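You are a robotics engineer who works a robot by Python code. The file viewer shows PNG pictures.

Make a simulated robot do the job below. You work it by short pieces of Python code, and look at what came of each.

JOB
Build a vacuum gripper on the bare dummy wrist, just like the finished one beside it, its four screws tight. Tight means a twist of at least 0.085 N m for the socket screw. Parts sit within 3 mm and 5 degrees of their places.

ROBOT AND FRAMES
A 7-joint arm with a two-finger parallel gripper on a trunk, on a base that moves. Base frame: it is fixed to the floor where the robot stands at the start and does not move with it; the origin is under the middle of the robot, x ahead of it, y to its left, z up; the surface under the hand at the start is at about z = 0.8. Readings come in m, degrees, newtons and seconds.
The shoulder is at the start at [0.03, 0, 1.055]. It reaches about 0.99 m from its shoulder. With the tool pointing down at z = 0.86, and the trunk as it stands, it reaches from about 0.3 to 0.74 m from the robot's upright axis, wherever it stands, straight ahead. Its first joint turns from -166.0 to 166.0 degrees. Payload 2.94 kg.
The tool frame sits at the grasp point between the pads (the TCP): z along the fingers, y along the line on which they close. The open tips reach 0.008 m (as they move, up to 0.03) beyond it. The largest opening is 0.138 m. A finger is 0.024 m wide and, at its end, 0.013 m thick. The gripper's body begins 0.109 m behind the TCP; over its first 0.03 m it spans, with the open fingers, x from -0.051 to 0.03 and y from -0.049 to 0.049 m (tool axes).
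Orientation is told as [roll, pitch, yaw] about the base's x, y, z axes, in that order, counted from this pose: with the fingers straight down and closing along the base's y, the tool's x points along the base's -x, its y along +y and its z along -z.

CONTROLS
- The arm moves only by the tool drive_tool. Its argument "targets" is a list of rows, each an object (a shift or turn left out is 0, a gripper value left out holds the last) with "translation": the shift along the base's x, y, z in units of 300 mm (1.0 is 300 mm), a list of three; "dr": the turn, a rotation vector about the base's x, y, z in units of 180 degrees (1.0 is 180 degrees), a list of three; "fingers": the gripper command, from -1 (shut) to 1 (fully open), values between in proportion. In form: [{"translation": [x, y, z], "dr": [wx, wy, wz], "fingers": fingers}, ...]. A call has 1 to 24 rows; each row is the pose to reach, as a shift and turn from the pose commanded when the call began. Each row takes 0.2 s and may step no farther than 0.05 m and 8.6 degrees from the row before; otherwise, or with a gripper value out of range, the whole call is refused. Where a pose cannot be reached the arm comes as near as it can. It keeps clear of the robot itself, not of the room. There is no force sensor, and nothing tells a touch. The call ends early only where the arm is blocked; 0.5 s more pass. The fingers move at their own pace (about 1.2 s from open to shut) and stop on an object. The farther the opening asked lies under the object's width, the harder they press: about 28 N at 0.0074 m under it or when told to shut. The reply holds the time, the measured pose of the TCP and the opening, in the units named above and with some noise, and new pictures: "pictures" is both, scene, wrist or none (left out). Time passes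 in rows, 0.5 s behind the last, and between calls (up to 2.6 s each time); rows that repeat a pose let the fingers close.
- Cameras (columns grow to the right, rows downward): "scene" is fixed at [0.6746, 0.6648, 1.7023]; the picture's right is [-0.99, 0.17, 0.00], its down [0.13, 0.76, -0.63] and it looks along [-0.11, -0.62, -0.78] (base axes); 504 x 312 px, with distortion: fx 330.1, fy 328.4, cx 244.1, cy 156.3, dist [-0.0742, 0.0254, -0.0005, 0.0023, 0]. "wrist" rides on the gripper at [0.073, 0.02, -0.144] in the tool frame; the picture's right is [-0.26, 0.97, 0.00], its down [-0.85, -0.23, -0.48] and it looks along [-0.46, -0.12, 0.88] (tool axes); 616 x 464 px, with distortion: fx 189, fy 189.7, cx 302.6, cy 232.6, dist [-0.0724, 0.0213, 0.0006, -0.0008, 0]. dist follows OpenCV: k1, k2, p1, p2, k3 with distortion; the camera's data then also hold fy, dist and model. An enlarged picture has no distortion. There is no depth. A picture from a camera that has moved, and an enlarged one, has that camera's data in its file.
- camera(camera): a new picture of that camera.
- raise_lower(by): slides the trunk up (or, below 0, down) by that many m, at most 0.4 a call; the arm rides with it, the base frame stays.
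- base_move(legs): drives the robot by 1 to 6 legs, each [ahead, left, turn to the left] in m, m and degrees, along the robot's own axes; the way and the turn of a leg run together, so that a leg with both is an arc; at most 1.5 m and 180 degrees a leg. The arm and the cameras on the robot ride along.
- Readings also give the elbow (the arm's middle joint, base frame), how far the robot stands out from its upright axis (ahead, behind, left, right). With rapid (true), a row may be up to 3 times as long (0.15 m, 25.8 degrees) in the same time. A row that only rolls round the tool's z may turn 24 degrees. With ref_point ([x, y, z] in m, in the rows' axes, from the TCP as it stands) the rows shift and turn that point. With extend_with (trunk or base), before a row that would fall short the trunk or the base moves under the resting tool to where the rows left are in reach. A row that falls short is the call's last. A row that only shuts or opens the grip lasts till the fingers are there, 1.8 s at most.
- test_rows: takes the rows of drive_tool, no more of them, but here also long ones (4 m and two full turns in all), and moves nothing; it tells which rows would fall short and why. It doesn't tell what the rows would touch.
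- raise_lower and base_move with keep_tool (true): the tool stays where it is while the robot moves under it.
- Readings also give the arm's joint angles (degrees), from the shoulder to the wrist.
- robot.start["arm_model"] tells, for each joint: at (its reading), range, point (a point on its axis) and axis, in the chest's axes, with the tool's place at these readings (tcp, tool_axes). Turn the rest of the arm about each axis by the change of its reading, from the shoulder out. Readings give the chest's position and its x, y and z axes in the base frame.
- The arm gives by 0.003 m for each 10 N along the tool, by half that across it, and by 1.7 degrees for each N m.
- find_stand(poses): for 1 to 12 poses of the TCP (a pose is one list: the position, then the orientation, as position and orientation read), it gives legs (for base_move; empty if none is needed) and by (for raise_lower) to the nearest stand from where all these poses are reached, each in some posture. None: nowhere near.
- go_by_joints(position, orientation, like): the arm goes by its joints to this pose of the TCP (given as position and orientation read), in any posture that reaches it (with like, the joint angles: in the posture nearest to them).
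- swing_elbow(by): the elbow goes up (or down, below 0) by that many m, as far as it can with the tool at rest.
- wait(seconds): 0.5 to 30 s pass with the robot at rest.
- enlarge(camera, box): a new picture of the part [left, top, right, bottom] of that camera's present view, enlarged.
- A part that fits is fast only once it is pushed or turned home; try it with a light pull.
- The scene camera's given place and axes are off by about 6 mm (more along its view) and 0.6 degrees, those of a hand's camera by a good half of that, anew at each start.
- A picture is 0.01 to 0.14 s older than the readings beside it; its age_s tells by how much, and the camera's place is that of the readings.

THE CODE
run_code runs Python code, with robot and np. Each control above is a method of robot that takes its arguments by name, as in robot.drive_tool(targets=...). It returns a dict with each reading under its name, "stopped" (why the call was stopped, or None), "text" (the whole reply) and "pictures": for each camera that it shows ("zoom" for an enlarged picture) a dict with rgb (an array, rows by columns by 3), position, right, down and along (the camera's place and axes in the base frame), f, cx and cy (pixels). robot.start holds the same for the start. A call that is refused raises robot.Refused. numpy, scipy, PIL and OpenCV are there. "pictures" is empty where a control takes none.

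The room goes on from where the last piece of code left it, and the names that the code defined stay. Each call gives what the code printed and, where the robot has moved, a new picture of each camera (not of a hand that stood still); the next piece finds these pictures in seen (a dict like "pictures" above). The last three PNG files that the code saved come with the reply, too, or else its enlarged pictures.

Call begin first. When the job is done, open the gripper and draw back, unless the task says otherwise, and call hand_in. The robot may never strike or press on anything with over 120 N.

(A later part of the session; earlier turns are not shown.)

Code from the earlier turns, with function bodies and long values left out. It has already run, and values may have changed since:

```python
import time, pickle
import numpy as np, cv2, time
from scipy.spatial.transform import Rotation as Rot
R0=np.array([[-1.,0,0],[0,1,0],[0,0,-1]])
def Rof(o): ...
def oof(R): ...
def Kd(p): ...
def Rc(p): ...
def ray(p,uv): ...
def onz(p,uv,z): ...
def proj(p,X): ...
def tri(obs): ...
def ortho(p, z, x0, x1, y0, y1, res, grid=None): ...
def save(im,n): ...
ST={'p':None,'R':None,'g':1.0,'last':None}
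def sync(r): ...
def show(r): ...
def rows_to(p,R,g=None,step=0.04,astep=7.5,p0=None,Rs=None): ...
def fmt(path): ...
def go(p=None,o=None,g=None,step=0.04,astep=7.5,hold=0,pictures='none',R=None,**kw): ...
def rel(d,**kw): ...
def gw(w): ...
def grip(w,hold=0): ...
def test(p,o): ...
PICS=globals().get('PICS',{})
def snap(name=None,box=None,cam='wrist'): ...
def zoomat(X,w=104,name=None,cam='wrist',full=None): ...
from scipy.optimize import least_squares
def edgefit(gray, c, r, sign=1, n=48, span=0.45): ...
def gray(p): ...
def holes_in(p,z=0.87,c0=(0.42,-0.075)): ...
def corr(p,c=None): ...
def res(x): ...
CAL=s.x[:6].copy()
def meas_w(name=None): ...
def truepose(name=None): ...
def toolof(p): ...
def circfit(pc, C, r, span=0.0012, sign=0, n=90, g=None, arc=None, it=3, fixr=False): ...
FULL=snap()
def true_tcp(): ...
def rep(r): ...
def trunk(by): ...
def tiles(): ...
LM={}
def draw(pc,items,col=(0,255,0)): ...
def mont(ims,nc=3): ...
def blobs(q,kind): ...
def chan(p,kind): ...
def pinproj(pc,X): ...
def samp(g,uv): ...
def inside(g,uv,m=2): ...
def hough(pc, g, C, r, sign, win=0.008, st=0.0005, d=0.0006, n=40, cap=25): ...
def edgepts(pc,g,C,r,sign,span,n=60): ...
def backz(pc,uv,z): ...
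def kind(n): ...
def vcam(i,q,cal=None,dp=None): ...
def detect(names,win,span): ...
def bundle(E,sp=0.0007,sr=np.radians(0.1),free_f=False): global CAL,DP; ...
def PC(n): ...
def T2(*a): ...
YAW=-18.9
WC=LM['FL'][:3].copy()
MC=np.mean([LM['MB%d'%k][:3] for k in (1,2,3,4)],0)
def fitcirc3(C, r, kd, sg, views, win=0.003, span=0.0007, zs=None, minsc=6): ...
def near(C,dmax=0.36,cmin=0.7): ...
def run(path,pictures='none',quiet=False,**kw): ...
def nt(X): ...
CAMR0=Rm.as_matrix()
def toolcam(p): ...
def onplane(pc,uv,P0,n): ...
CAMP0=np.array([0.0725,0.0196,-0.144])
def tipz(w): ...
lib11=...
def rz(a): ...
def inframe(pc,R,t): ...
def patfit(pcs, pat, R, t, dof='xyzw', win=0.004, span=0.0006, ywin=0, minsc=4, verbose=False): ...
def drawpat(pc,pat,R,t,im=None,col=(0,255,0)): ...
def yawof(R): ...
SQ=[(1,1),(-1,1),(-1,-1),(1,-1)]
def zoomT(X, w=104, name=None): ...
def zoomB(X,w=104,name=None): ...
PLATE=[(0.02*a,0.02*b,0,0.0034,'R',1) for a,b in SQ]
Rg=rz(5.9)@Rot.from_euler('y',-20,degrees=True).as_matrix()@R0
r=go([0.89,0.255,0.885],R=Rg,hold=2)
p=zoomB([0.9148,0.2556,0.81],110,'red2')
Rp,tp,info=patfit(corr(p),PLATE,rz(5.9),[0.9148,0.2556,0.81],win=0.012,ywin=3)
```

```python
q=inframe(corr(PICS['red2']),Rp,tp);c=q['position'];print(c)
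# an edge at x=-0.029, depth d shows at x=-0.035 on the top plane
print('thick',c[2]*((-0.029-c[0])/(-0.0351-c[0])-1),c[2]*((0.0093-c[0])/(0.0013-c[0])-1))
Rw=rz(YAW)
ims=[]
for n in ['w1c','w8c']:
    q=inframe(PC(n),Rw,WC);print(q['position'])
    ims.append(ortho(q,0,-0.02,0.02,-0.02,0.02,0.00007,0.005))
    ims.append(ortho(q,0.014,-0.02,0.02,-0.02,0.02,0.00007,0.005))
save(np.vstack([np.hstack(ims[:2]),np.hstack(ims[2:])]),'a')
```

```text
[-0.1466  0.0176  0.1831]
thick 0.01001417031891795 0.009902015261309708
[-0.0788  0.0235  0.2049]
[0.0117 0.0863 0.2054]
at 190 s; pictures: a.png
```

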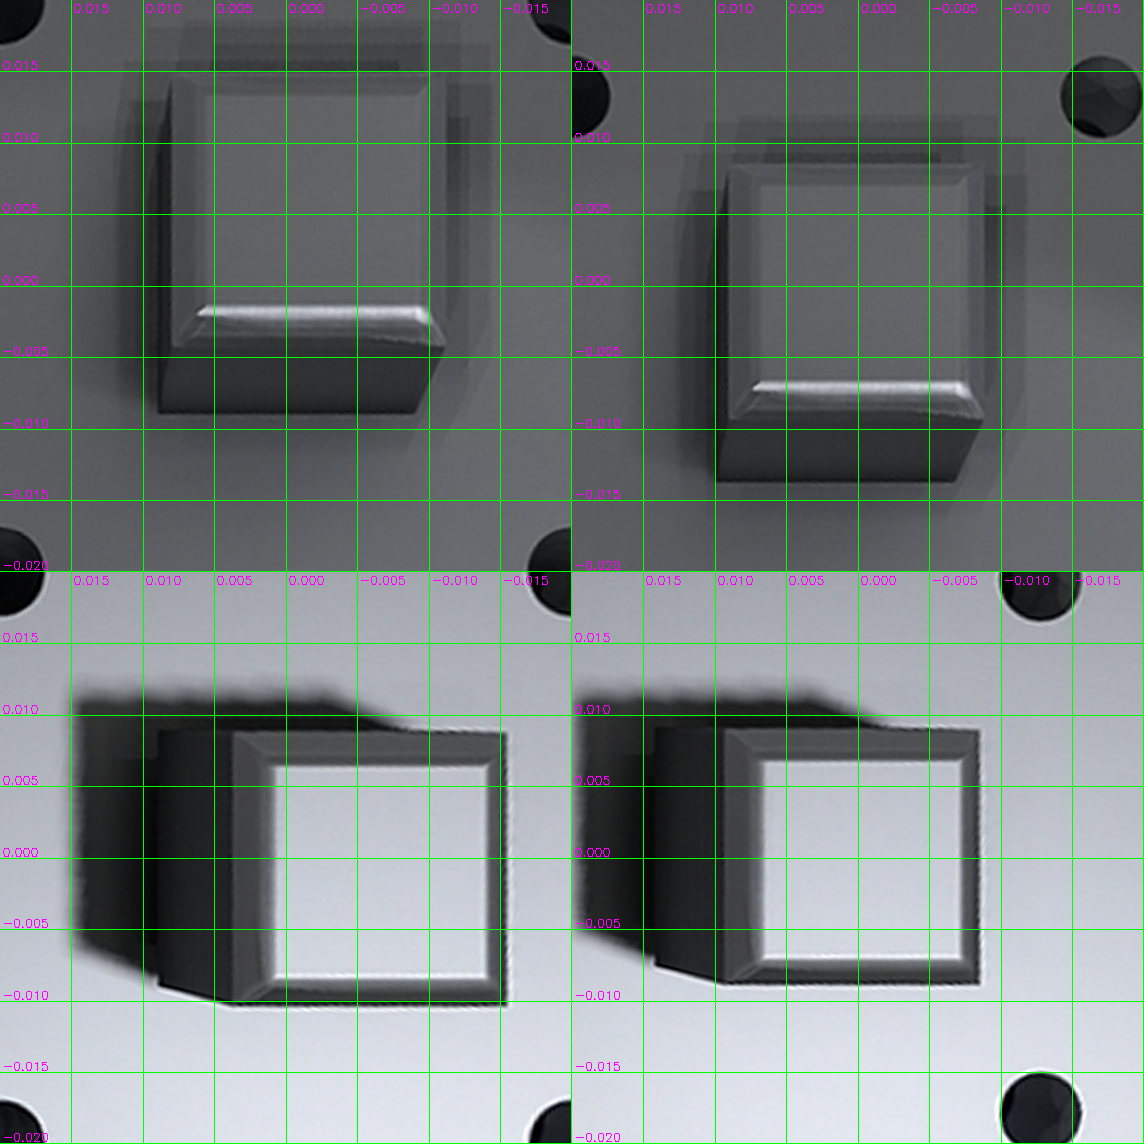

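```python
Rg=rz(6.0)@Rot.from_euler('y',-20,degrees=True).as_matrix()@R0
tip=np.array([0.9145,0.2549,0.8060])+rz(6)@[0.005,0,0];pg=tip-Rg[:,2]*0.030
go(pg+[0,0,0.02],R=Rg,g=gw(0.074),step=0.015)
r=go(pg+[0,0,0.003],step=0.006,hold=1);show(r);print(pg)
def plate_in_tool(Rb,tb,win=0.005,dof='xyzw',ywin=2,w=125):
    r=ST['last'];Rt=Rof(r['orientation']);R=Rt.T@Rb;t=Rt.T@(tb-np.array(r['position']))
    p=zoomT(t,w);R,t,info=patfit(toolcam(p),PLATE,R,t,dof=dof,win=win,ywin=ywin);return R,t,info,p
R1,t1,info,p=plate_in_tool(rz(6),np.array([0.9145,0.2549,0.8094]));print(t1,info,'tcp in plate frame',-R1.T@t1,'want',rz(6).T@(pg-[0.9145,0.2549,0.8094]))
save(drawpat(toolcam(p),PLATE,R1,t1),'a')
```

```text
pos [0.9105 0.2532 0.8375] ori [0.1, -20.0, 5.9] open 0.0736 q [-1.0, 65.6, 18.8, 45.2, -14.1, 51.6, -11.0] stop None
[0.9093 0.2544 0.8342]
[0.0055 0.0012 0.0268] (183, 183, 0.049) tcp in plate frame [-0.004  -0.0012  0.0271] want [-0.0053 -0.      0.0248]
at 192 s; pictures: scene, wrist, a.png
```

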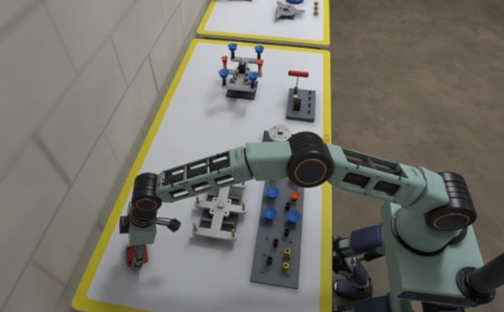

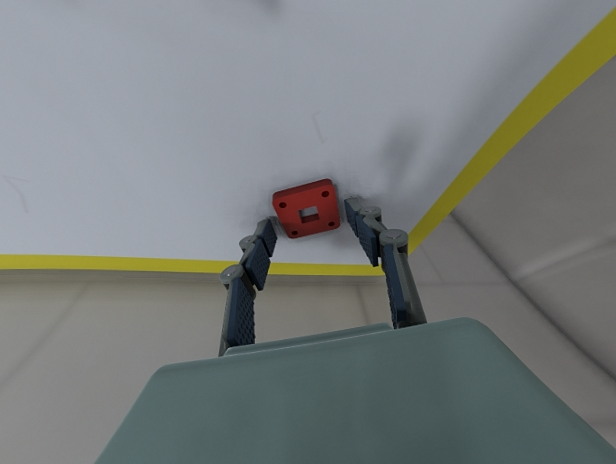

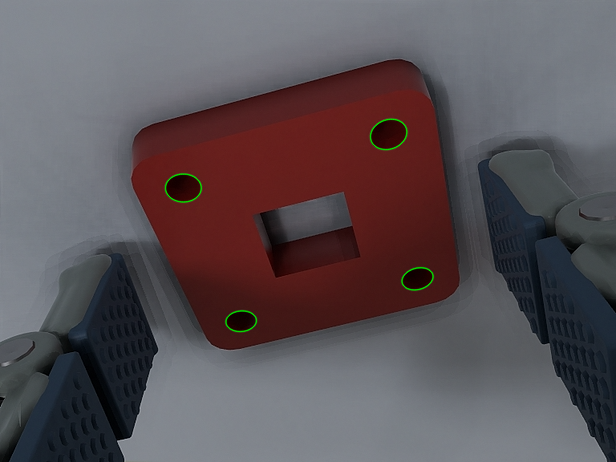

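```python
r=go(pg+[0,0.0005,0],hold=1);show(r)
R1,t1,info,p=plate_in_tool(rz(6),np.array([0.9145,0.2549,0.8094]));print(info,'tcp in plate frame',-R1.T@t1)
r=go(g=-1,hold=2);show(r)
R1,t1,info,p=plate_in_tool(rz(6),np.array([0.9145,0.2549,0.8094]));print(info,'tcp in plate frame',-R1.T@t1)
r=rel([-0.003,0,0.03],step=0.01,hold=1);show(r)
p=zoomT(t1,125);R2,t2,info=patfit(toolcam(p),PLATE,R1,t1,dof='xyzuvw',win=0.003);print(t1,t2,info,np.degrees(Rot.from_matrix(R1.T@R2).as_rotvec()))
save(drawpat(toolcam(p),PLATE,R2,t2),'a')
```

```text
pos [0.9103 0.2548 0.8344] ori [0.1, -20.0, 5.9] open 0.0736 q [-1.1, 65.8, 18.8, 45.3, -14.1, 51.3, -10.9] stop None
(185, 185, 0.05) tcp in plate frame [-0.0038 -0.0002  0.0241]
pos [0.9102 0.2547 0.8345] ori [0.1, -20.0, 5.9] open 0.0579 q [-1.1, 65.8, 18.7, 45.3, -14.1, 51.3, -10.9] stop None
(181, 184, 0.048) tcp in plate frame [-0.004  -0.0002  0.0242]
pos [0.9063 0.256  0.864 ] ori [0.1, -20.0, 5.9] open 0.0579 q [-0.8, 63.0, 19.0, 45.7, -13.6, 53.7, -10.9] stop None
[0.0046 0.0002 0.0241] [0.0046 0.0001 0.0242] (189, 189, 0.049) [ 0.0394 -0.0185  0.0028]
at 195 s; pictures: scene, wrist, a.png
```

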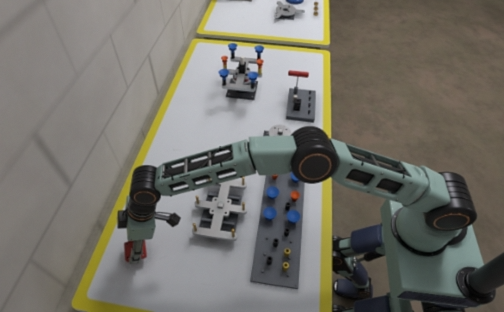

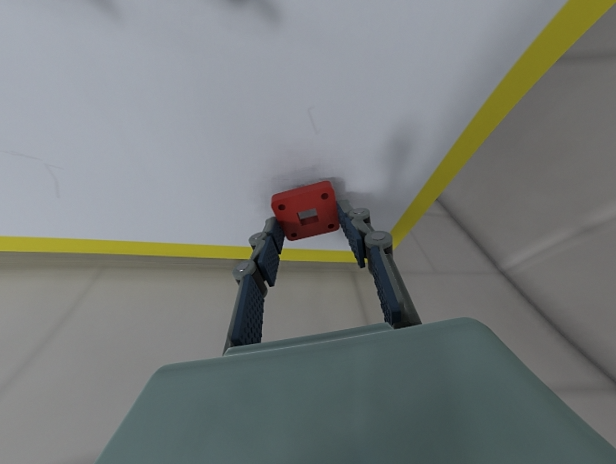

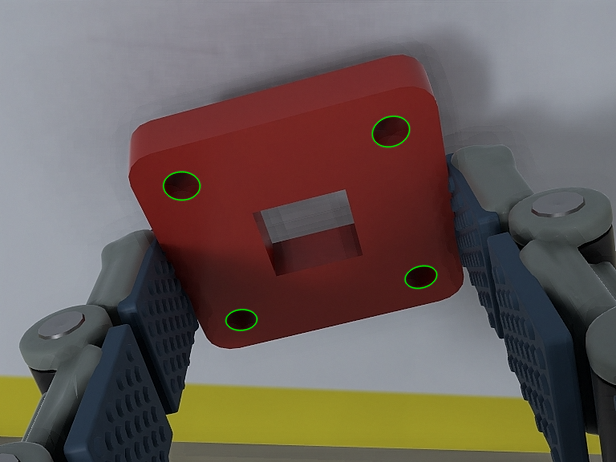

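```python
HP=(R2.copy(),t2.copy())
r=go([0.82,0.26,1.0]);
Rq=rz(YAW)@Rot.from_euler('y',-20,degrees=True).as_matrix()@R0
r=go([0.60,0.25,1.06],R=Rq,step=0.03);show(r)
r=robot.base_move(legs=[[-0.008,-0.30,-0.8]]);print(r['text']);sync(r)
p=zoomT(t1,125);R2,t2,info=patfit(toolcam(p),PLATE,*HP,dof='xyzuvw',win=0.003);print(t2,info,np.degrees(Rot.from_matrix(HP[0].T@R2).as_rotvec()))
```

```text
pos [0.6001 0.2524 1.0588] ori [-0.1, -20.0, -19.1] open 0.0579 q [12.4, 0.2, 18.3, 111.8, -3.3, 48.1, 8.6] stop None
clock: 201.6
position: [0.4964, -0.0328, 1.0588]
orientation: [-0.2, -20.1, -20.2]
opening: 0.0579
joint angles: [12.4, 0.3, 18.3, 111.7, -3.4, 48.2, 8.6]
elbow: [0.0816, 0.0777, 1.4137]
trunk travel left (down, up): [-0.275, 0.179]
robot x, y, heading: [0.0142, 0.0953, -19.1]
stands out: [0.517, 0.283, 0.283, 0.283]
chest position: [0.0171, 0.0976, 1.0547]
chest axes: [[0.9436, -0.3312, 0.0], [0.3312, 0.9436, -0.0002], [0.0, 0.0002, 1.0]]
[0.0046 0.0001 0.0241] (184, 184, 0.048) [-0.0087 -0.0051  0.0201]
at 202 s; pictures: scene, wrist, 633_zoom.png
```

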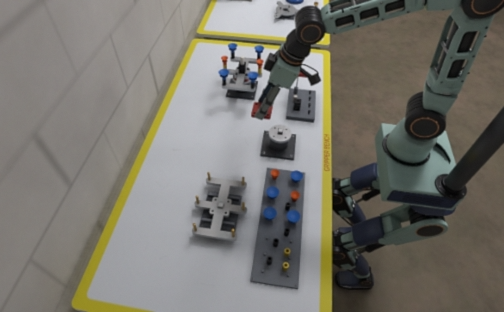

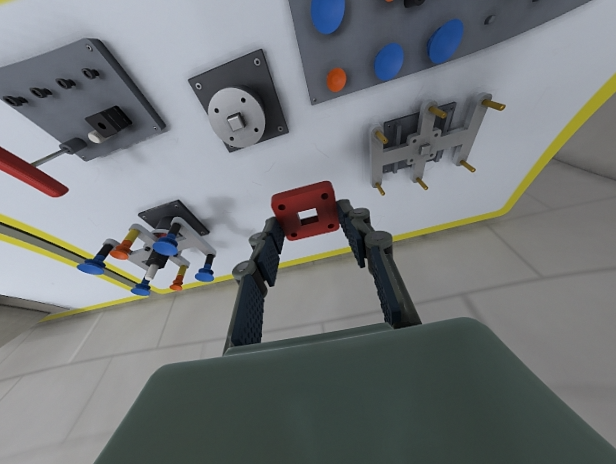

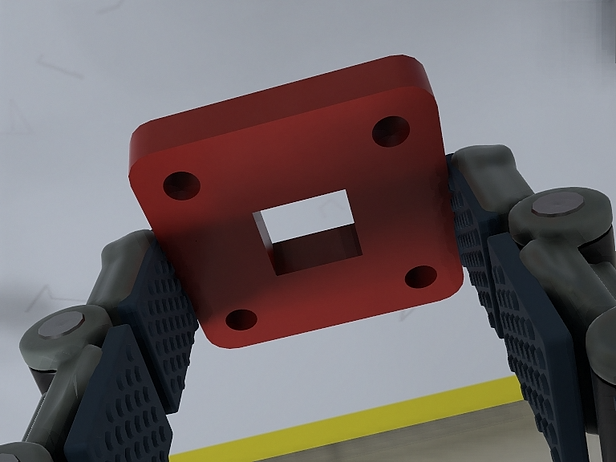

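```python
lib12=r'''
P_FL=[(0,0,0,0.039,'G',0)]
P_WH=[(0.02*a,0.02*b,0,0.003,'G',1) for a,b in SQ]
P_WS=[(0.048*a,0.048*b,-0.0588,0.00425,'G',-1) for a,b in SQ]
def readpose():
    r=ST['last'];return Rof(r['orientation']),np.array(r['position'])
def intool(Rb,tb):
    Rt,pt=readpose();return Rt.T@Rb,Rt.T@(np.array(tb)-pt)
def tool_for(H,Rb,tb):
    # tool pose that puts a held thing (pose H in the tool) at pose (Rb,tb)
    Rt=Rb@H[0].T;return Rt,np.array(tb)-Rt@H[1]
def relpose(A,B):
    # pose of B in the frame of A (both in one frame)
    return A[0].T@B[0],A[0].T@(B[1]-A[1])
def rv(R): return np.degrees(Rot.from_matrix(R).as_rotvec())
def mm(x): return np.round(np.array(x)*1000,2)
'''
open('lib.py','a').write(lib12); exec(lib12)
Rw=rz(YAW)
Rt,pt=tool_for(HP,Rw,WC+[0,0,0.05]);print(oof(Rt),pt)
r=go(pt+[0,0,0.05],R=Rt);r=go(pt,step=0.02,hold=1);show(r)
p=zoomT(intool(Rw,WC-[0,0,0.015])[1],170);pc=toolcam(p)
pat=P_FL+P_WH[1:3]+P_WS[1:3]
A=patfit(pc,pat,*intool(Rw,WC),win=0.008,ywin=1);print(A[2])
Rt,pt=readpose();print('wrist in base',Rt@A[1]+pt,yawof(Rt@A[0]))
Rr,tr=relpose(A,HP);print(mm(tr),rv(Rr))
save(drawpat(pc,P_FL+P_WH+P_WS,A[0],A[1]),'a')
```

```text
[  0.058  -19.9815 -18.9596] [ 0.4152 -0.0801  0.9437]
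pos [ 0.4149 -0.082   0.9433] ori [0.3, -19.9, -19.1] open 0.0579 q [51.2, 0.2, 44.3, 133.2, 5.3, 27.1, -11.5] stop None
(209, 220, 0.05)
wrist in base [ 0.4202 -0.0814  0.8702] -18.909980596836846
[-0.83 -2.05 48.87] [ 0.2277  0.081  -0.0479]
at 205 s; pictures: scene, wrist, a.png
```

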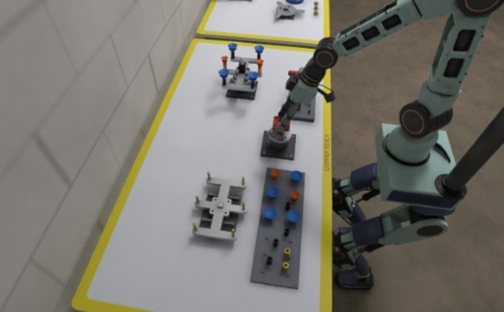

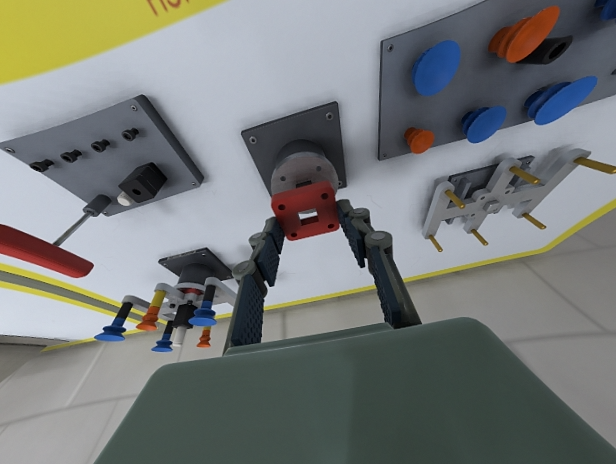

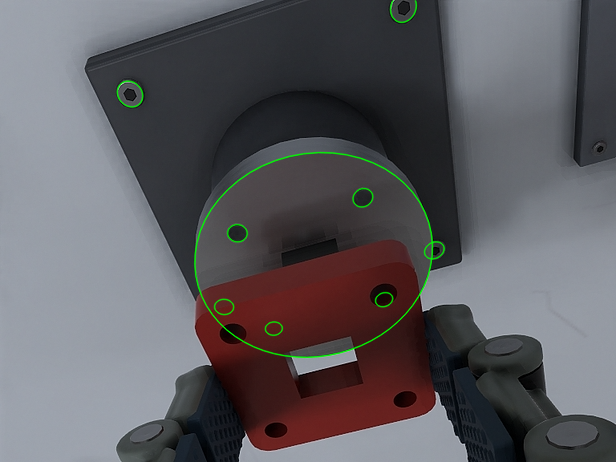

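```python
def see_plate():
    global HP,LASTIM
    p=zoomT(intool(Rw,WC-[0,0,0.012])[1],175);pc=toolcam(p)
    A=patfit(pc,P_FL+P_WH[1:3]+P_WS[1:3],*intool(Rw,WC),win=0.004)
    B=patfit(pc,PLATE,*HP,dof='xyzuvw',win=0.002);HP=B[:2]
    Rr,tr=relpose(A,HP);LASTIM=drawpat(pc,PLATE,*HP,im=drawpat(pc,P_FL+P_WH[1:3]+P_WS[1:3],A[0],A[1]))
    print('plate on wrist',mm(tr),np.round(rv(Rr),2),A[2],B[2],'in hand',mm(HP[1]));return Rr,tr
def servo(see,goal,tol=0.0007,ztol=0.0015,n=8,gain=0.6,Rf=None):
    Rf=Rw if Rf is None else Rf
    for i in range(n):
        Rr,tr=see();e=np.array(goal)-tr
        if np.hypot(e[0],e[1])<tol and abs(e[2])<ztol: return True
        if i==n-1: break
        rel(Rf@e*(1 if np.linalg.norm(e)>0.004 else gain),step=0.008,hold=1)
    return False
rel(Rw@np.array([0.0005,0.0015,-0.019]),step=0.008,hold=1)
print(servo(see_plate,[0,0,0.028]))
save(LASTIM,'a')
```

```text
plate on wrist [-0.41 -0.01 29.91] [ 0.26  0.2  -0.09] (176, 184, 0.048) (188, 188, 0.047) in hand [ 4.68  0.14 23.97]
plate on wrist [-0.08  0.33 29.06] [ 0.25  0.15 -0.13] (183, 198, 0.05) (192, 192, 0.047) in hand [ 4.65  0.13 24.01]
True
at 206 s; pictures: scene, wrist, a.png
```

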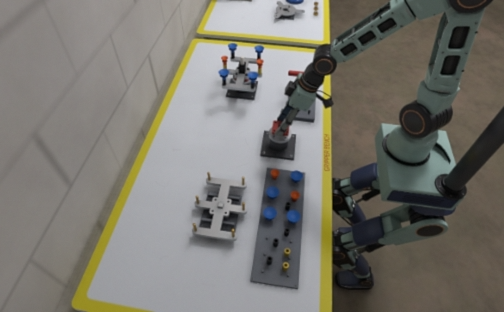

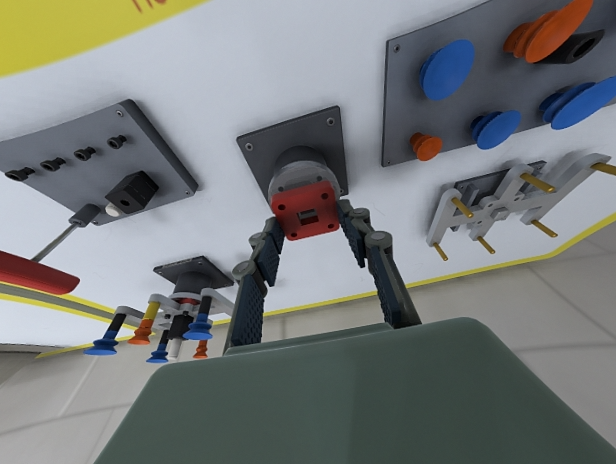

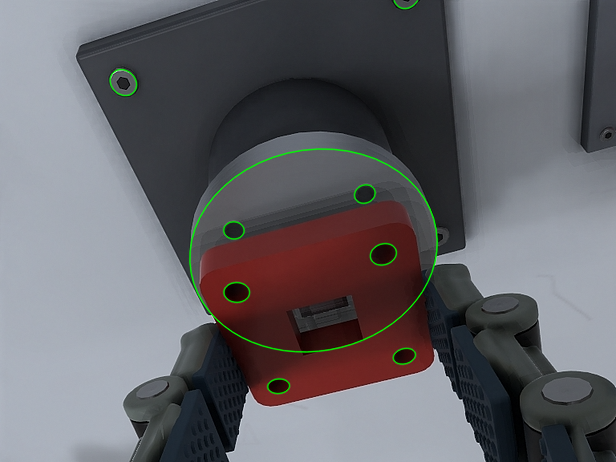

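```python
for dz in (0.007,0.005,0.005):
    r=rel([0,0,-dz],step=0.003,hold=1);Rr,tr=see_plate();print('   lag',mm(np.array(r['position'])-ST['p']))
    if np.abs(rv(Rr)).max()>2.5: break
save(LASTIM,'a')
```

```text
plate on wrist [ 0.88  0.89 23.6 ] [ 0.04  0.25 -0.24] (118, 148, 0.054) (191, 191, 0.047) in hand [ 4.64  0.13 24.03]
   lag [0.3  0.38 0.09]
plate on wrist [ 0.33  0.25 16.74] [ 0.15  0.23 -0.01] (83, 94, 0.069) (192, 192, 0.044) in hand [ 4.65  0.11 24.09]
   lag [-0.9   0.18 -0.51]
plate on wrist [-0.1   0.36 13.39] [ 0.08  0.24 -0.05] (93, 106, 0.05) (192, 192, 0.047) in hand [ 4.65  0.13 24.05]
   lag [-0.5  -1.12  1.79]
at 209 s; pictures: scene, wrist, a.png
```

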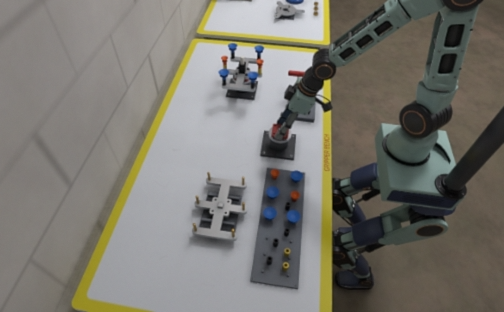

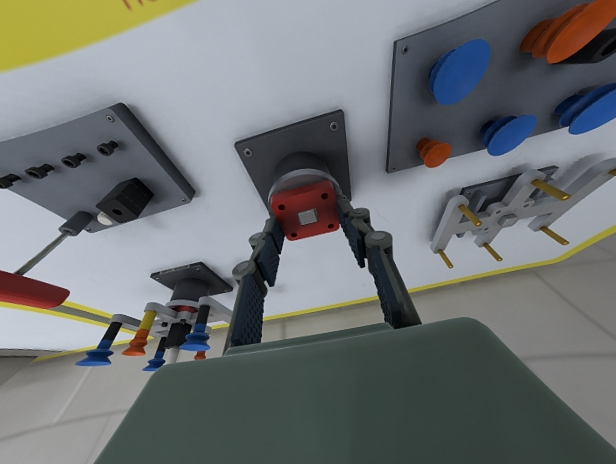

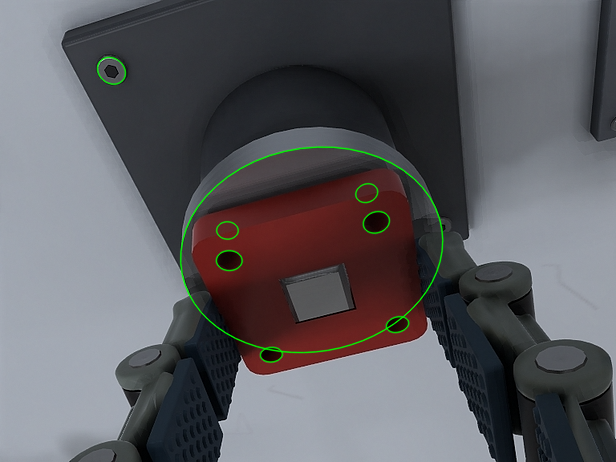

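```python
for dz in (0.004,0.003):
    r=rel([0,0,-dz],step=0.002,hold=1);Rr,tr=see_plate();print('   lag',mm(np.array(r['position'])-ST['p']))
    if np.abs(rv(Rr)).max()>2.5: break
save(LASTIM,'a')
```

```text
plate on wrist [0.4  0.31 9.46] [-0.    0.07 -0.09] (91, 103, 0.052) (192, 192, 0.046) in hand [ 4.65  0.12 24.09]
   lag [-1.   -0.52  1.29]
plate on wrist [0.47 0.27 9.37] [ 0.02  0.01 -0.05] (90, 103, 0.053) (192, 192, 0.025) in hand [ 4.62  0.11 24.1 ]
   lag [-0.9  -0.52  4.29]
at 210 s; pictures: scene, wrist, a.png
```

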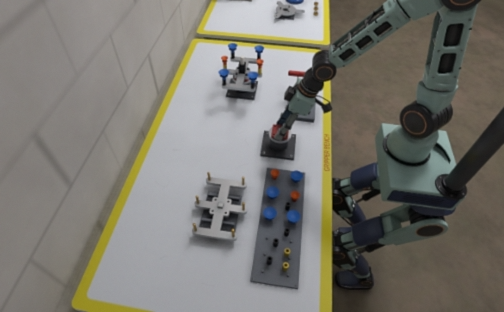

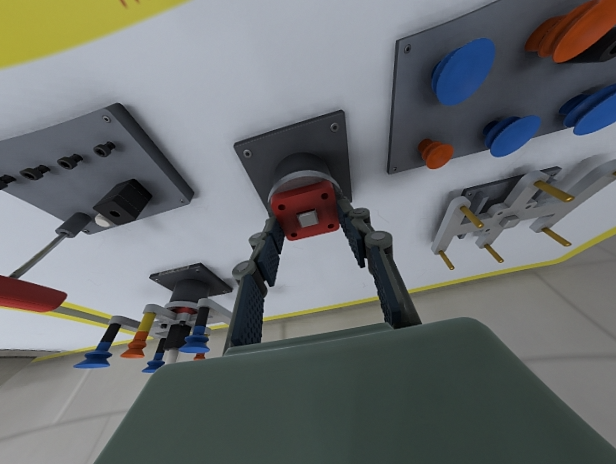

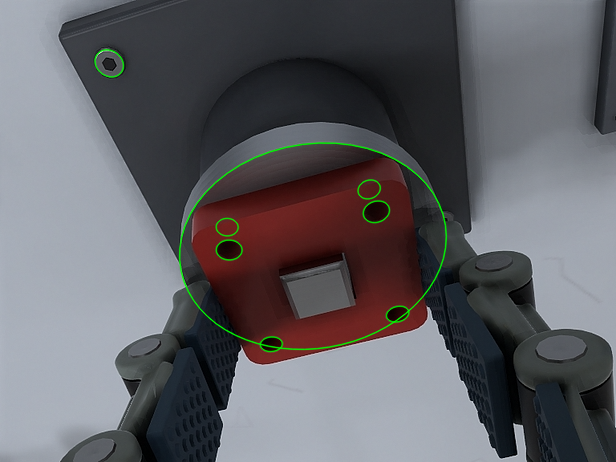

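```python
for dz in (0.004,0.002,0.001):
    r=rel([0,0,dz],step=0.002,hold=1);Rr,tr=see_plate();print('   lag',mm(np.array(r['position'])-ST['p']))
```

```text
plate on wrist [0.64 0.28 9.24] [-0.09  0.22 -0.16] (91, 105, 0.048) (192, 192, 0.025) in hand [ 4.63  0.1  24.14]
   lag [-0.8  -0.62  0.39]
plate on wrist [ 0.27  0.29 11.84] [ 0.05  0.23 -0.14] (89, 102, 0.049) (192, 192, 0.047) in hand [ 4.65  0.13 24.04]
   lag [-1.   -0.52  0.29]
plate on wrist [ 0.19  0.34 13.3 ] [ 0.13  0.2  -0.13] (89, 105, 0.066) (191, 192, 0.047) in hand [ 4.63  0.12 24.08]
   lag [-0.4  -0.22  0.99]
at 212 s; pictures: scene, wrist, 657_zoom.png, 659_zoom.png, 661_zoom.png
```

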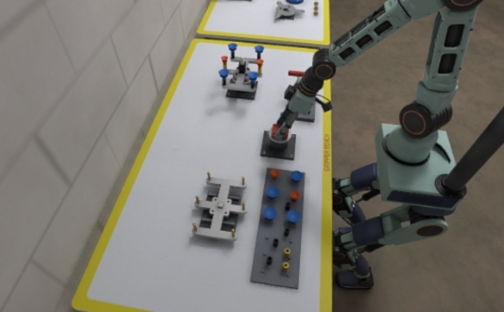

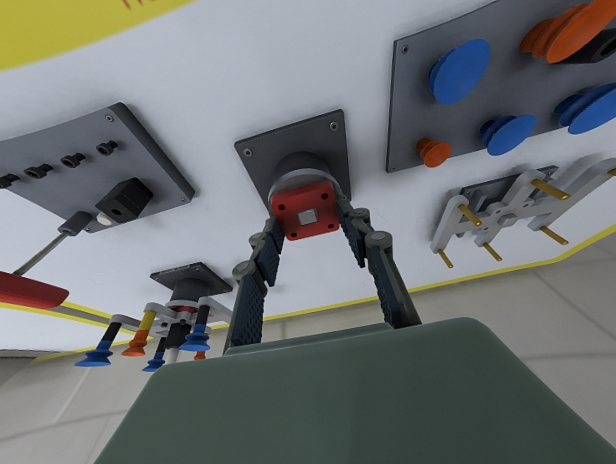

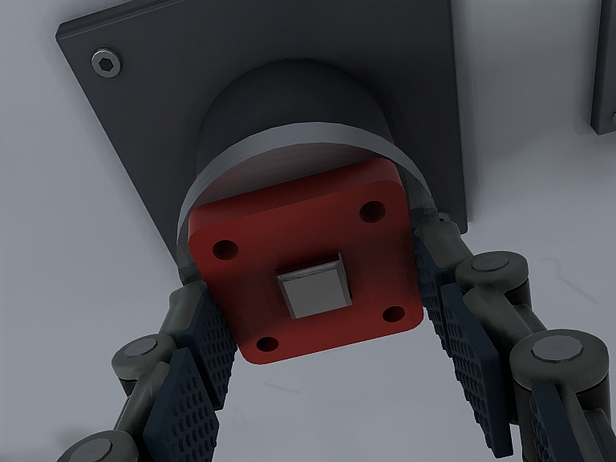

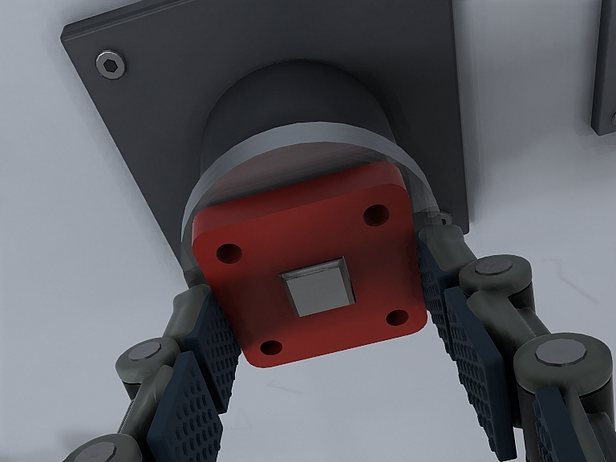

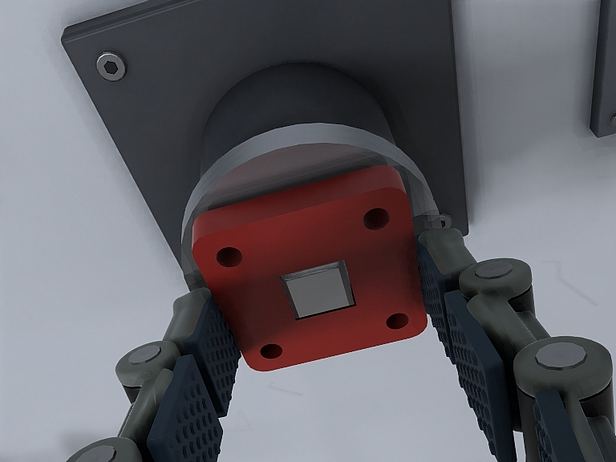

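```python
r=rel(Rw@np.array([-0.0002,-0.0005,-0.0055]),step=0.002,hold=1);Rr,tr=see_plate()
r=grip(0.075,hold=1);r=rel([-0.01,0,0.04],step=0.015)
r=go([0.419,-0.081,0.935],[0,0,YAW],g=gw(0.1),hold=1)
p=zoomT(intool(Rw,WC)[1],150);pc=toolcam(p)
A=patfit(pc,P_FL+P_WS[1:3],*intool(Rw,WC),win=0.004);B=patfit(pc,PLATE,*intool(Rw,WC+[0,0,0.01]),win=0.003)
Rr,tr=relpose(A,B);print(mm(tr),rv(Rr),A[2],B[2])
save(drawpat(pc,P_FL+P_WS,A[0],A[1]),'a')
```

```text
plate on wrist [-0.39  0.12  9.94] [ 0.01 -0.07 -0.15] (95, 104, 0.049) (192, 192, 0.046) in hand [ 4.66  0.12 24.08]
[-0.25  0.16 10.2 ] [ 0.      0.     -0.1746] (126, 173, 0.073) (192, 192, 0.048)
at 216 s; pictures: scene, wrist, a.png
```

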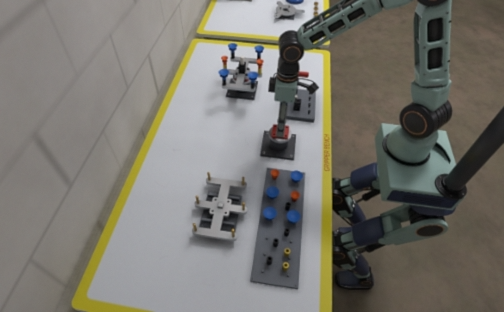

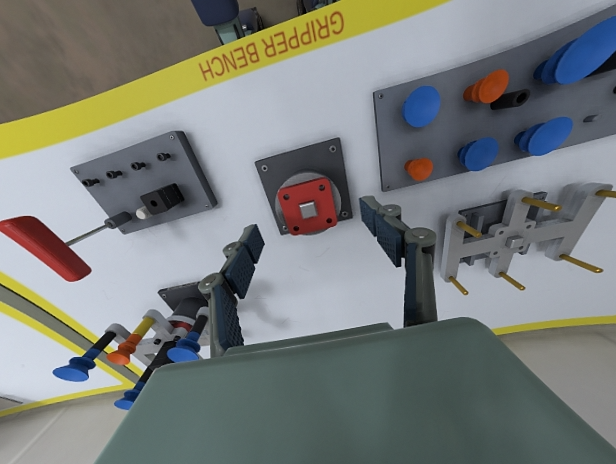

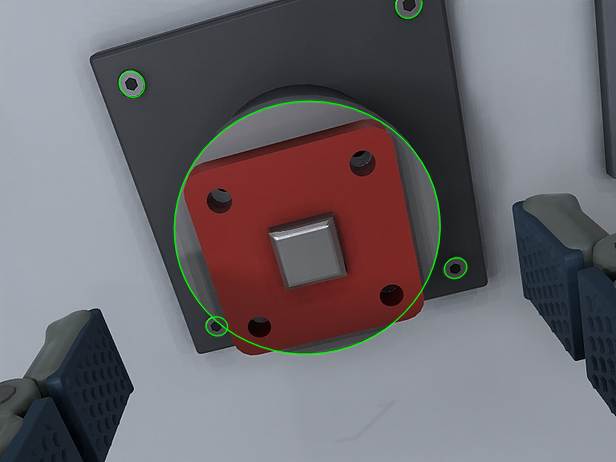

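```python
FC=np.mean([LM['FH%d'%k][:3] for k in range(4)],0);print(FC)
ims=[]
for n in ['f1c','f3c']:
    q=inframe(PC(n),Rw,FC);print(q['position'])
    ims.append(ortho(q,0,-0.04,0.04,-0.04,0.04,0.00013,0.005))
    ims.append(ortho(q,0.009,-0.04,0.04,-0.04,0.04,0.00013,0.005))
save(np.vstack([np.hstack(ims[:2]),np.hstack(ims[2:])]),'a')
q=inframe(PC('f1'),Rw,FC);save(ortho(q,0,-0.09,0.09,-0.12,0.12,0.0002,0.01),'b')
q=inframe(PC('model1c'),Rw,np.r_[MC[:2],0.8894]);print(q['position'])
save(np.hstack([ortho(q,0,-0.04,0.05,-0.04,0.04,0.00013,0.005),ortho(q,0.04,-0.04,0.05,-0.04,0.04,0.00013,0.005)]),'c')
```

```text
[0.6581 0.1541 0.8353]
[-0.0869  0.014   0.2375]
[-0.0229 -0.0786  0.2484]
[-0.1137  0.0383  0.2943]
at 216 s; pictures: a.png, b.png, c.png
```

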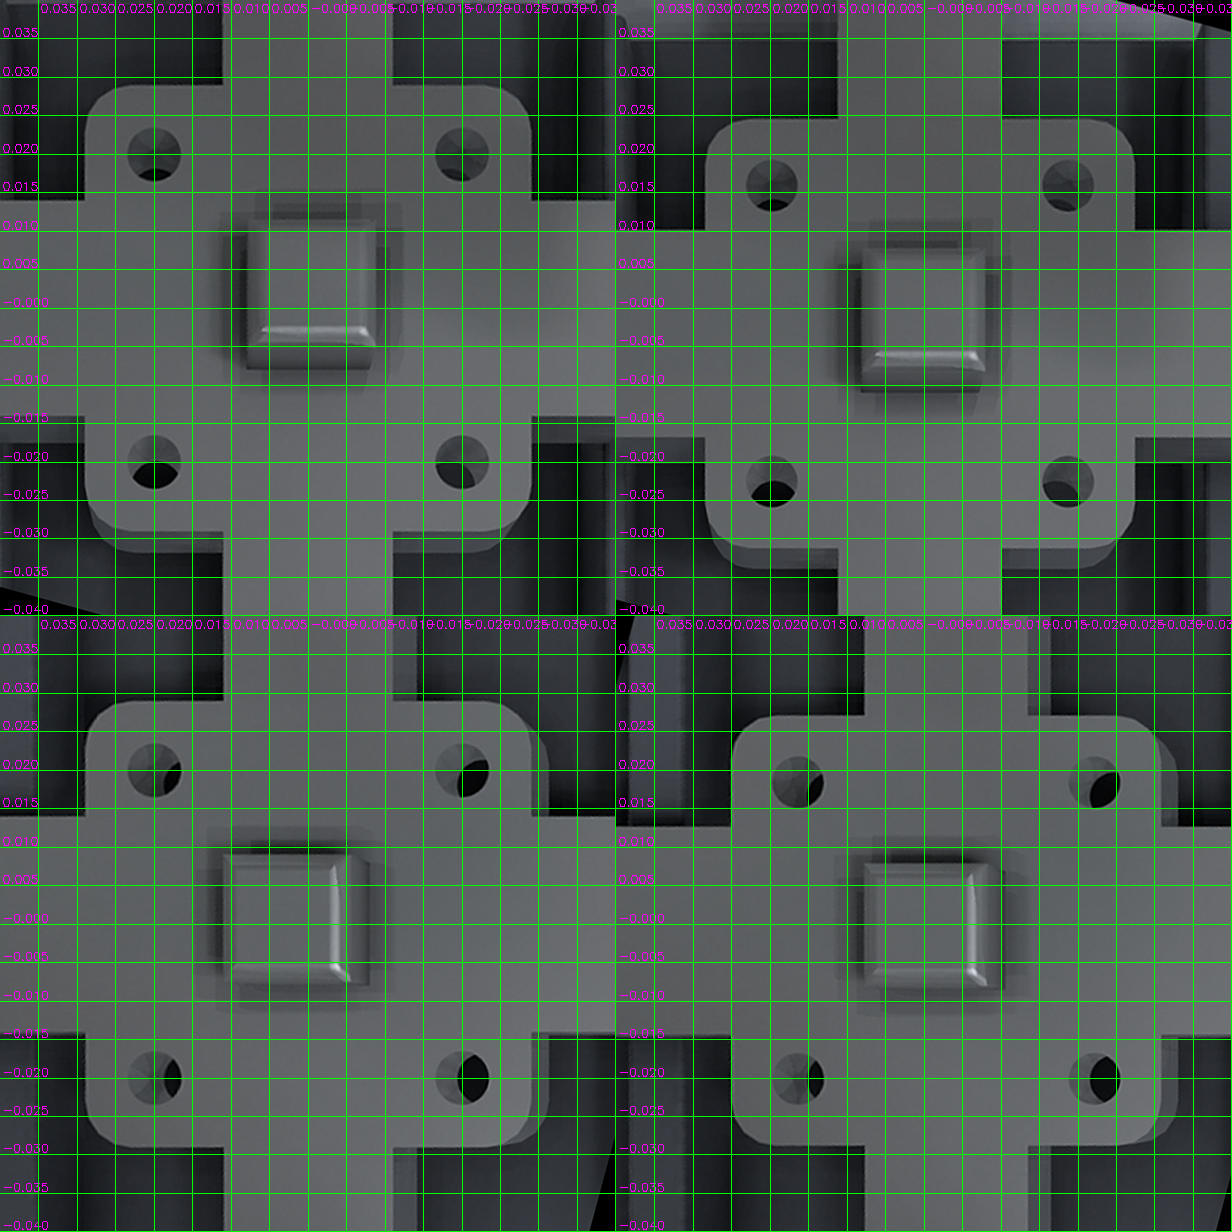

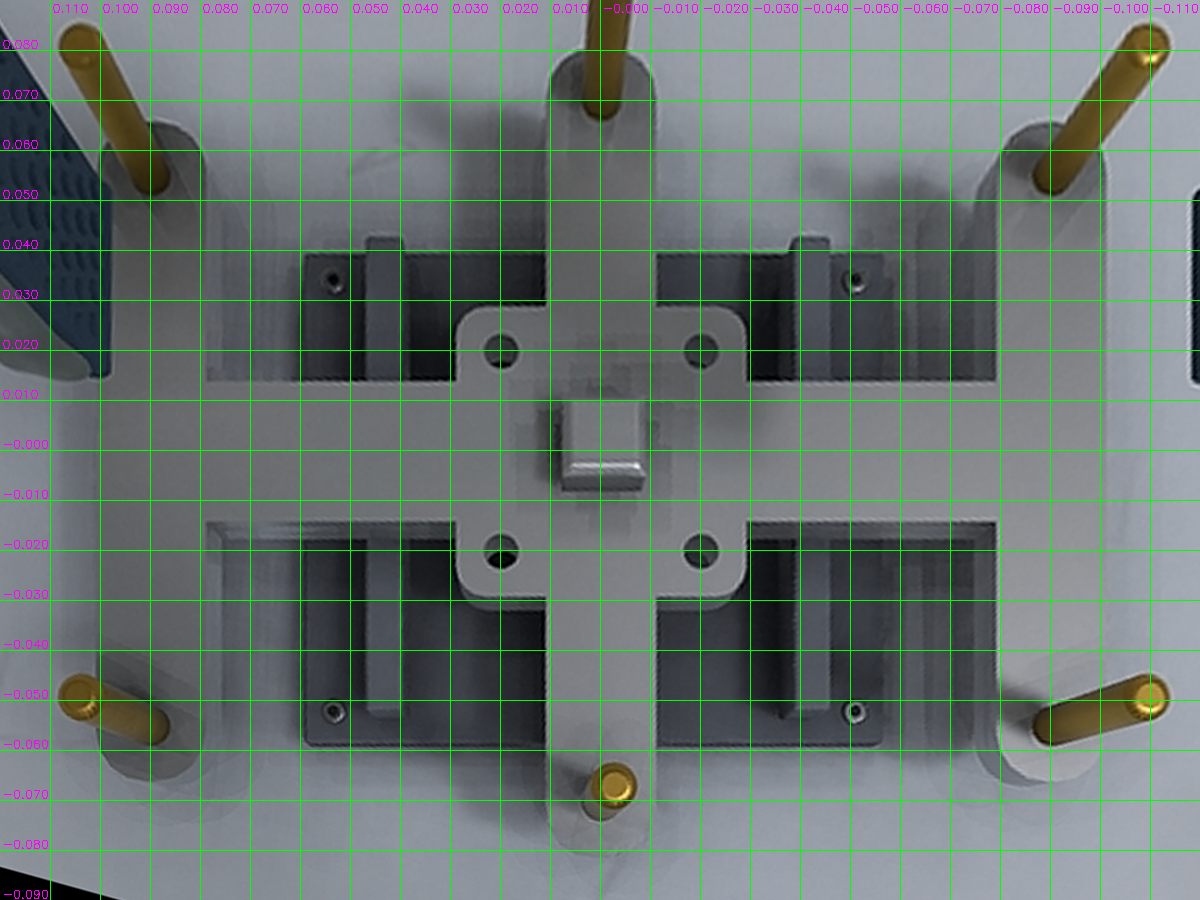

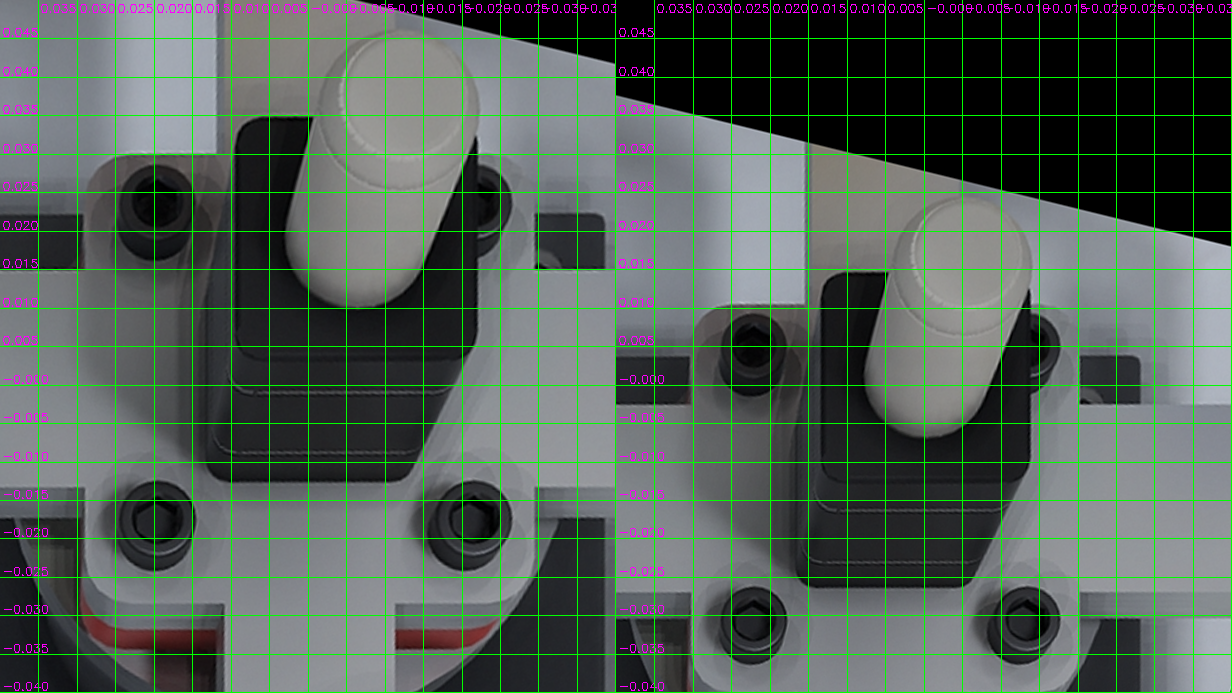

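```python
FRAME=[(0.02*a,0.02*b,0,0.00342,'G',0) for a,b in SQ]
go([0.50,0.0,0.97],[0,0,YAW],g=gw(0.03))
go(FC+[0,0,0.10]);r=go(FC+[0,0,0.05],step=0.02,hold=1);show(r)
def see_frame_rest():
    global LASTIM,HF
    R,t=intool(Rw,FC);p=zoomT(t,115);pc=toolcam(p);R,t,info=patfit(pc,FRAME,R,t,win=0.004);HF=(R,t)
    LASTIM=drawpat(pc,FRAME,R,t);tr=-R.T@t;print('tcp over frame',mm(tr),round(yawof(R.T@R0.T),2),info);return R.T,tr
print(servo(see_frame_rest,[0,0,0.045],tol=0.001,ztol=0.003))
print(servo(see_frame_rest,[0,0,0.0305],tol=0.001,ztol=0.0007))
save(LASTIM,'a')
```

```text
pos [0.657  0.1559 0.8864] ori [-0.1, 0.1, -18.9] open 0.0304 q [-5.4, 51.6, 37.8, 69.1, -30.8, 69.0, 42.6] stop None
tcp over frame [-1.85  0.65 50.21] 0.06 (86, 115, 0.048)
tcp over frame [ 0.29 -0.87 45.51] 0.0 (90, 120, 0.049)
True
tcp over frame [ 0.31 -0.88 45.47] -0.0 (90, 121, 0.049)
tcp over frame [ 1.57 -0.43 29.76] 0.04 (78, 103, 0.047)
tcp over frame [ 0.38 -0.57 29.88] 0.04 (78, 101, 0.047)
True
at 222 s; pictures: scene, wrist, a.png
```

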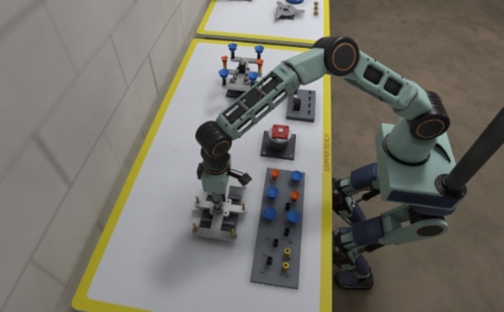

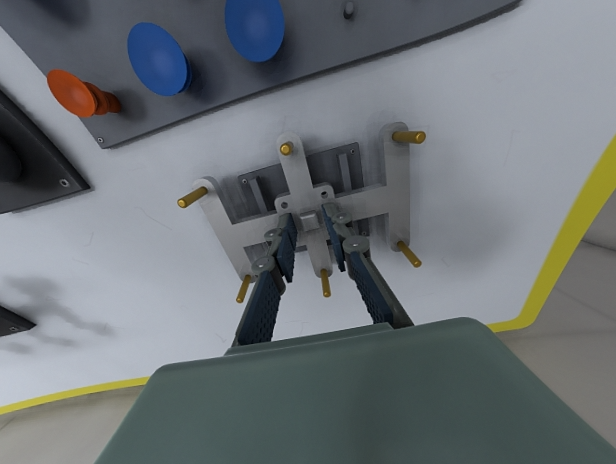

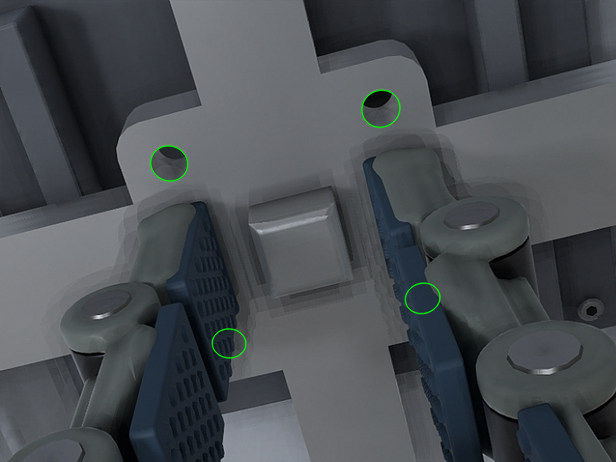

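```python
r=go(g=-1,hold=2);show(r)
see_frame_rest();H0=HF
pa=snap('fr_a',[160,100,440,311])
r=rel([0,0,0.01],step=0.003,hold=2);show(r)
pb=snap('fr_b',[160,100,440,311])
p=zoomT(H0[1],115);R,t,info=patfit(toolcam(p),FRAME,*H0,win=0.003);print(mm(H0[1]),mm(t),info,rv(H0[0].T@R))
im=np.stack([gray(pa),gray(pb),gray(pb)],-1);save(cv2.resize(im,None,fx=1.6,fy=1.6),'a')
```

```text
pos [0.6578 0.1528 0.8651] ori [-0.1, 0.0, -18.9] open 0.016 q [-4.8, 53.6, 38.4, 69.7, -32.7, 67.2, 43.5] stop None
tcp over frame [ 0.48 -0.11 29.62] 0.07 (75, 92, 0.047)
pos [0.6589 0.1541 0.8759] ori [-0.1, 0.1, -18.9] open 0.016 q [-4.8, 52.9, 38.6, 69.2, -32.2, 68.4, 43.1] stop None
[ 0.48  0.16 29.62] [ 0.5   0.22 29.59] (75, 94, 0.046) [ 0.     -0.      0.0928]
at 225 s; pictures: scene, wrist, a.png
```

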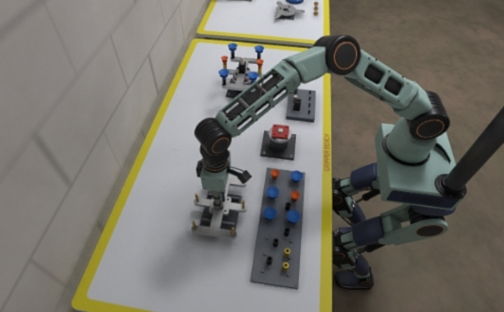

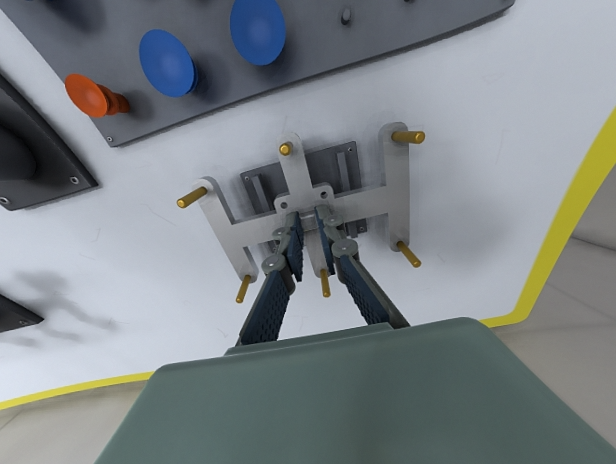

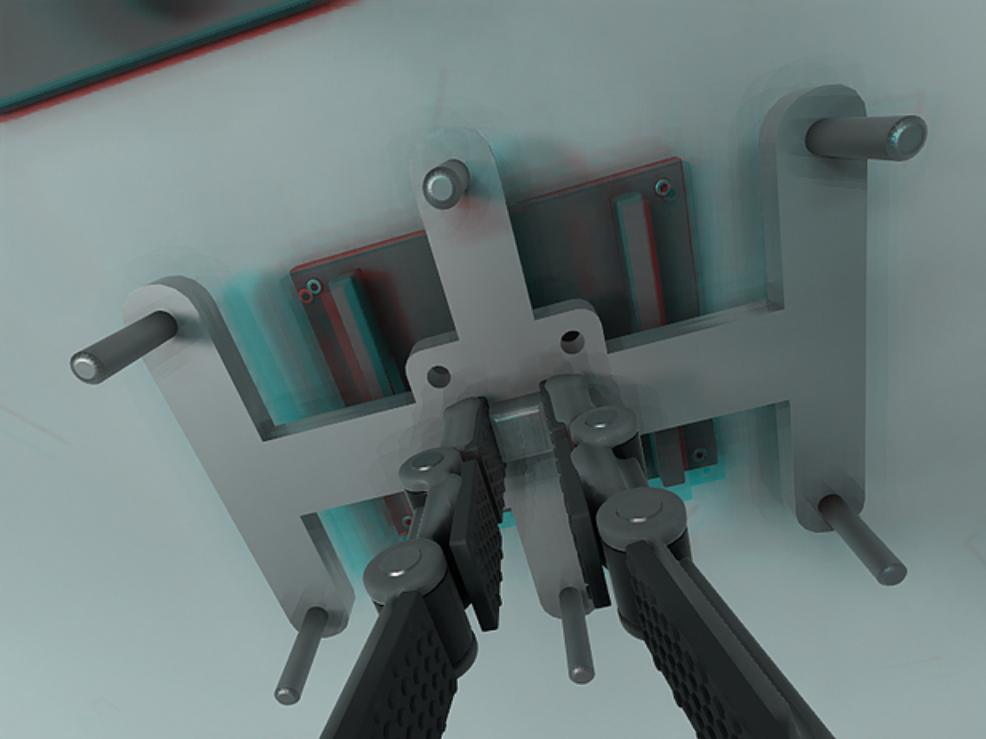

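```python
HF=(R,t)
r=go(FC+[0,0,0.115],step=0.012)
Rt,pt=tool_for(HF,Rw,WC+[0,0,0.045])
r=go(pt+[0,0,0.006],R=Rt,step=0.014,hold=1);r=go(pt,step=0.004,hold=1);show(r)
pb=snap('fr_c',[160,100,440,311]);im=np.stack([gray(pa),gray(pb),gray(pb)],-1);save(cv2.resize(im,None,fx=1.4,fy=1.4),'b')
def see_frame():
    global HF,LASTIM
    p=zoomT(intool(Rw,WC-[0,0,0.012])[1]+[0.01,0,0],165);pc=toolcam(p)
    A=patfit(pc,P_FL+P_WS[1:3],*intool(Rw,WC),win=0.004)
    B=patfit(pc,FRAME[1:3],*HF,win=0.001);HF=B[:2]
    Rr,tr=relpose(A,HF);LASTIM=drawpat(pc,FRAME,*HF,im=drawpat(pc,P_FL+P_WS,A[0],A[1]))
    print('frame on wrist',mm(tr),np.round(rv(Rr),2),A[2],B[2],'in hand',mm(HF[1]));return Rr,tr
see_frame();save(LASTIM,'a')
```

```text
pos [ 0.4185 -0.0828  0.9443] ori [-0.1, 0.1, -18.9] open 0.016 q [46.2, 16.8, 47.2, 114.8, -14.9, 54.6, 8.0] stop None
frame on wrist [-0.36 -1.64 44.61] [-0.    0.1   0.12] (108, 130, 0.027) (63, 63, 0.024) in hand [ 0.5   0.17 29.68]
at 233 s; pictures: scene, wrist, b.png, a.png
```

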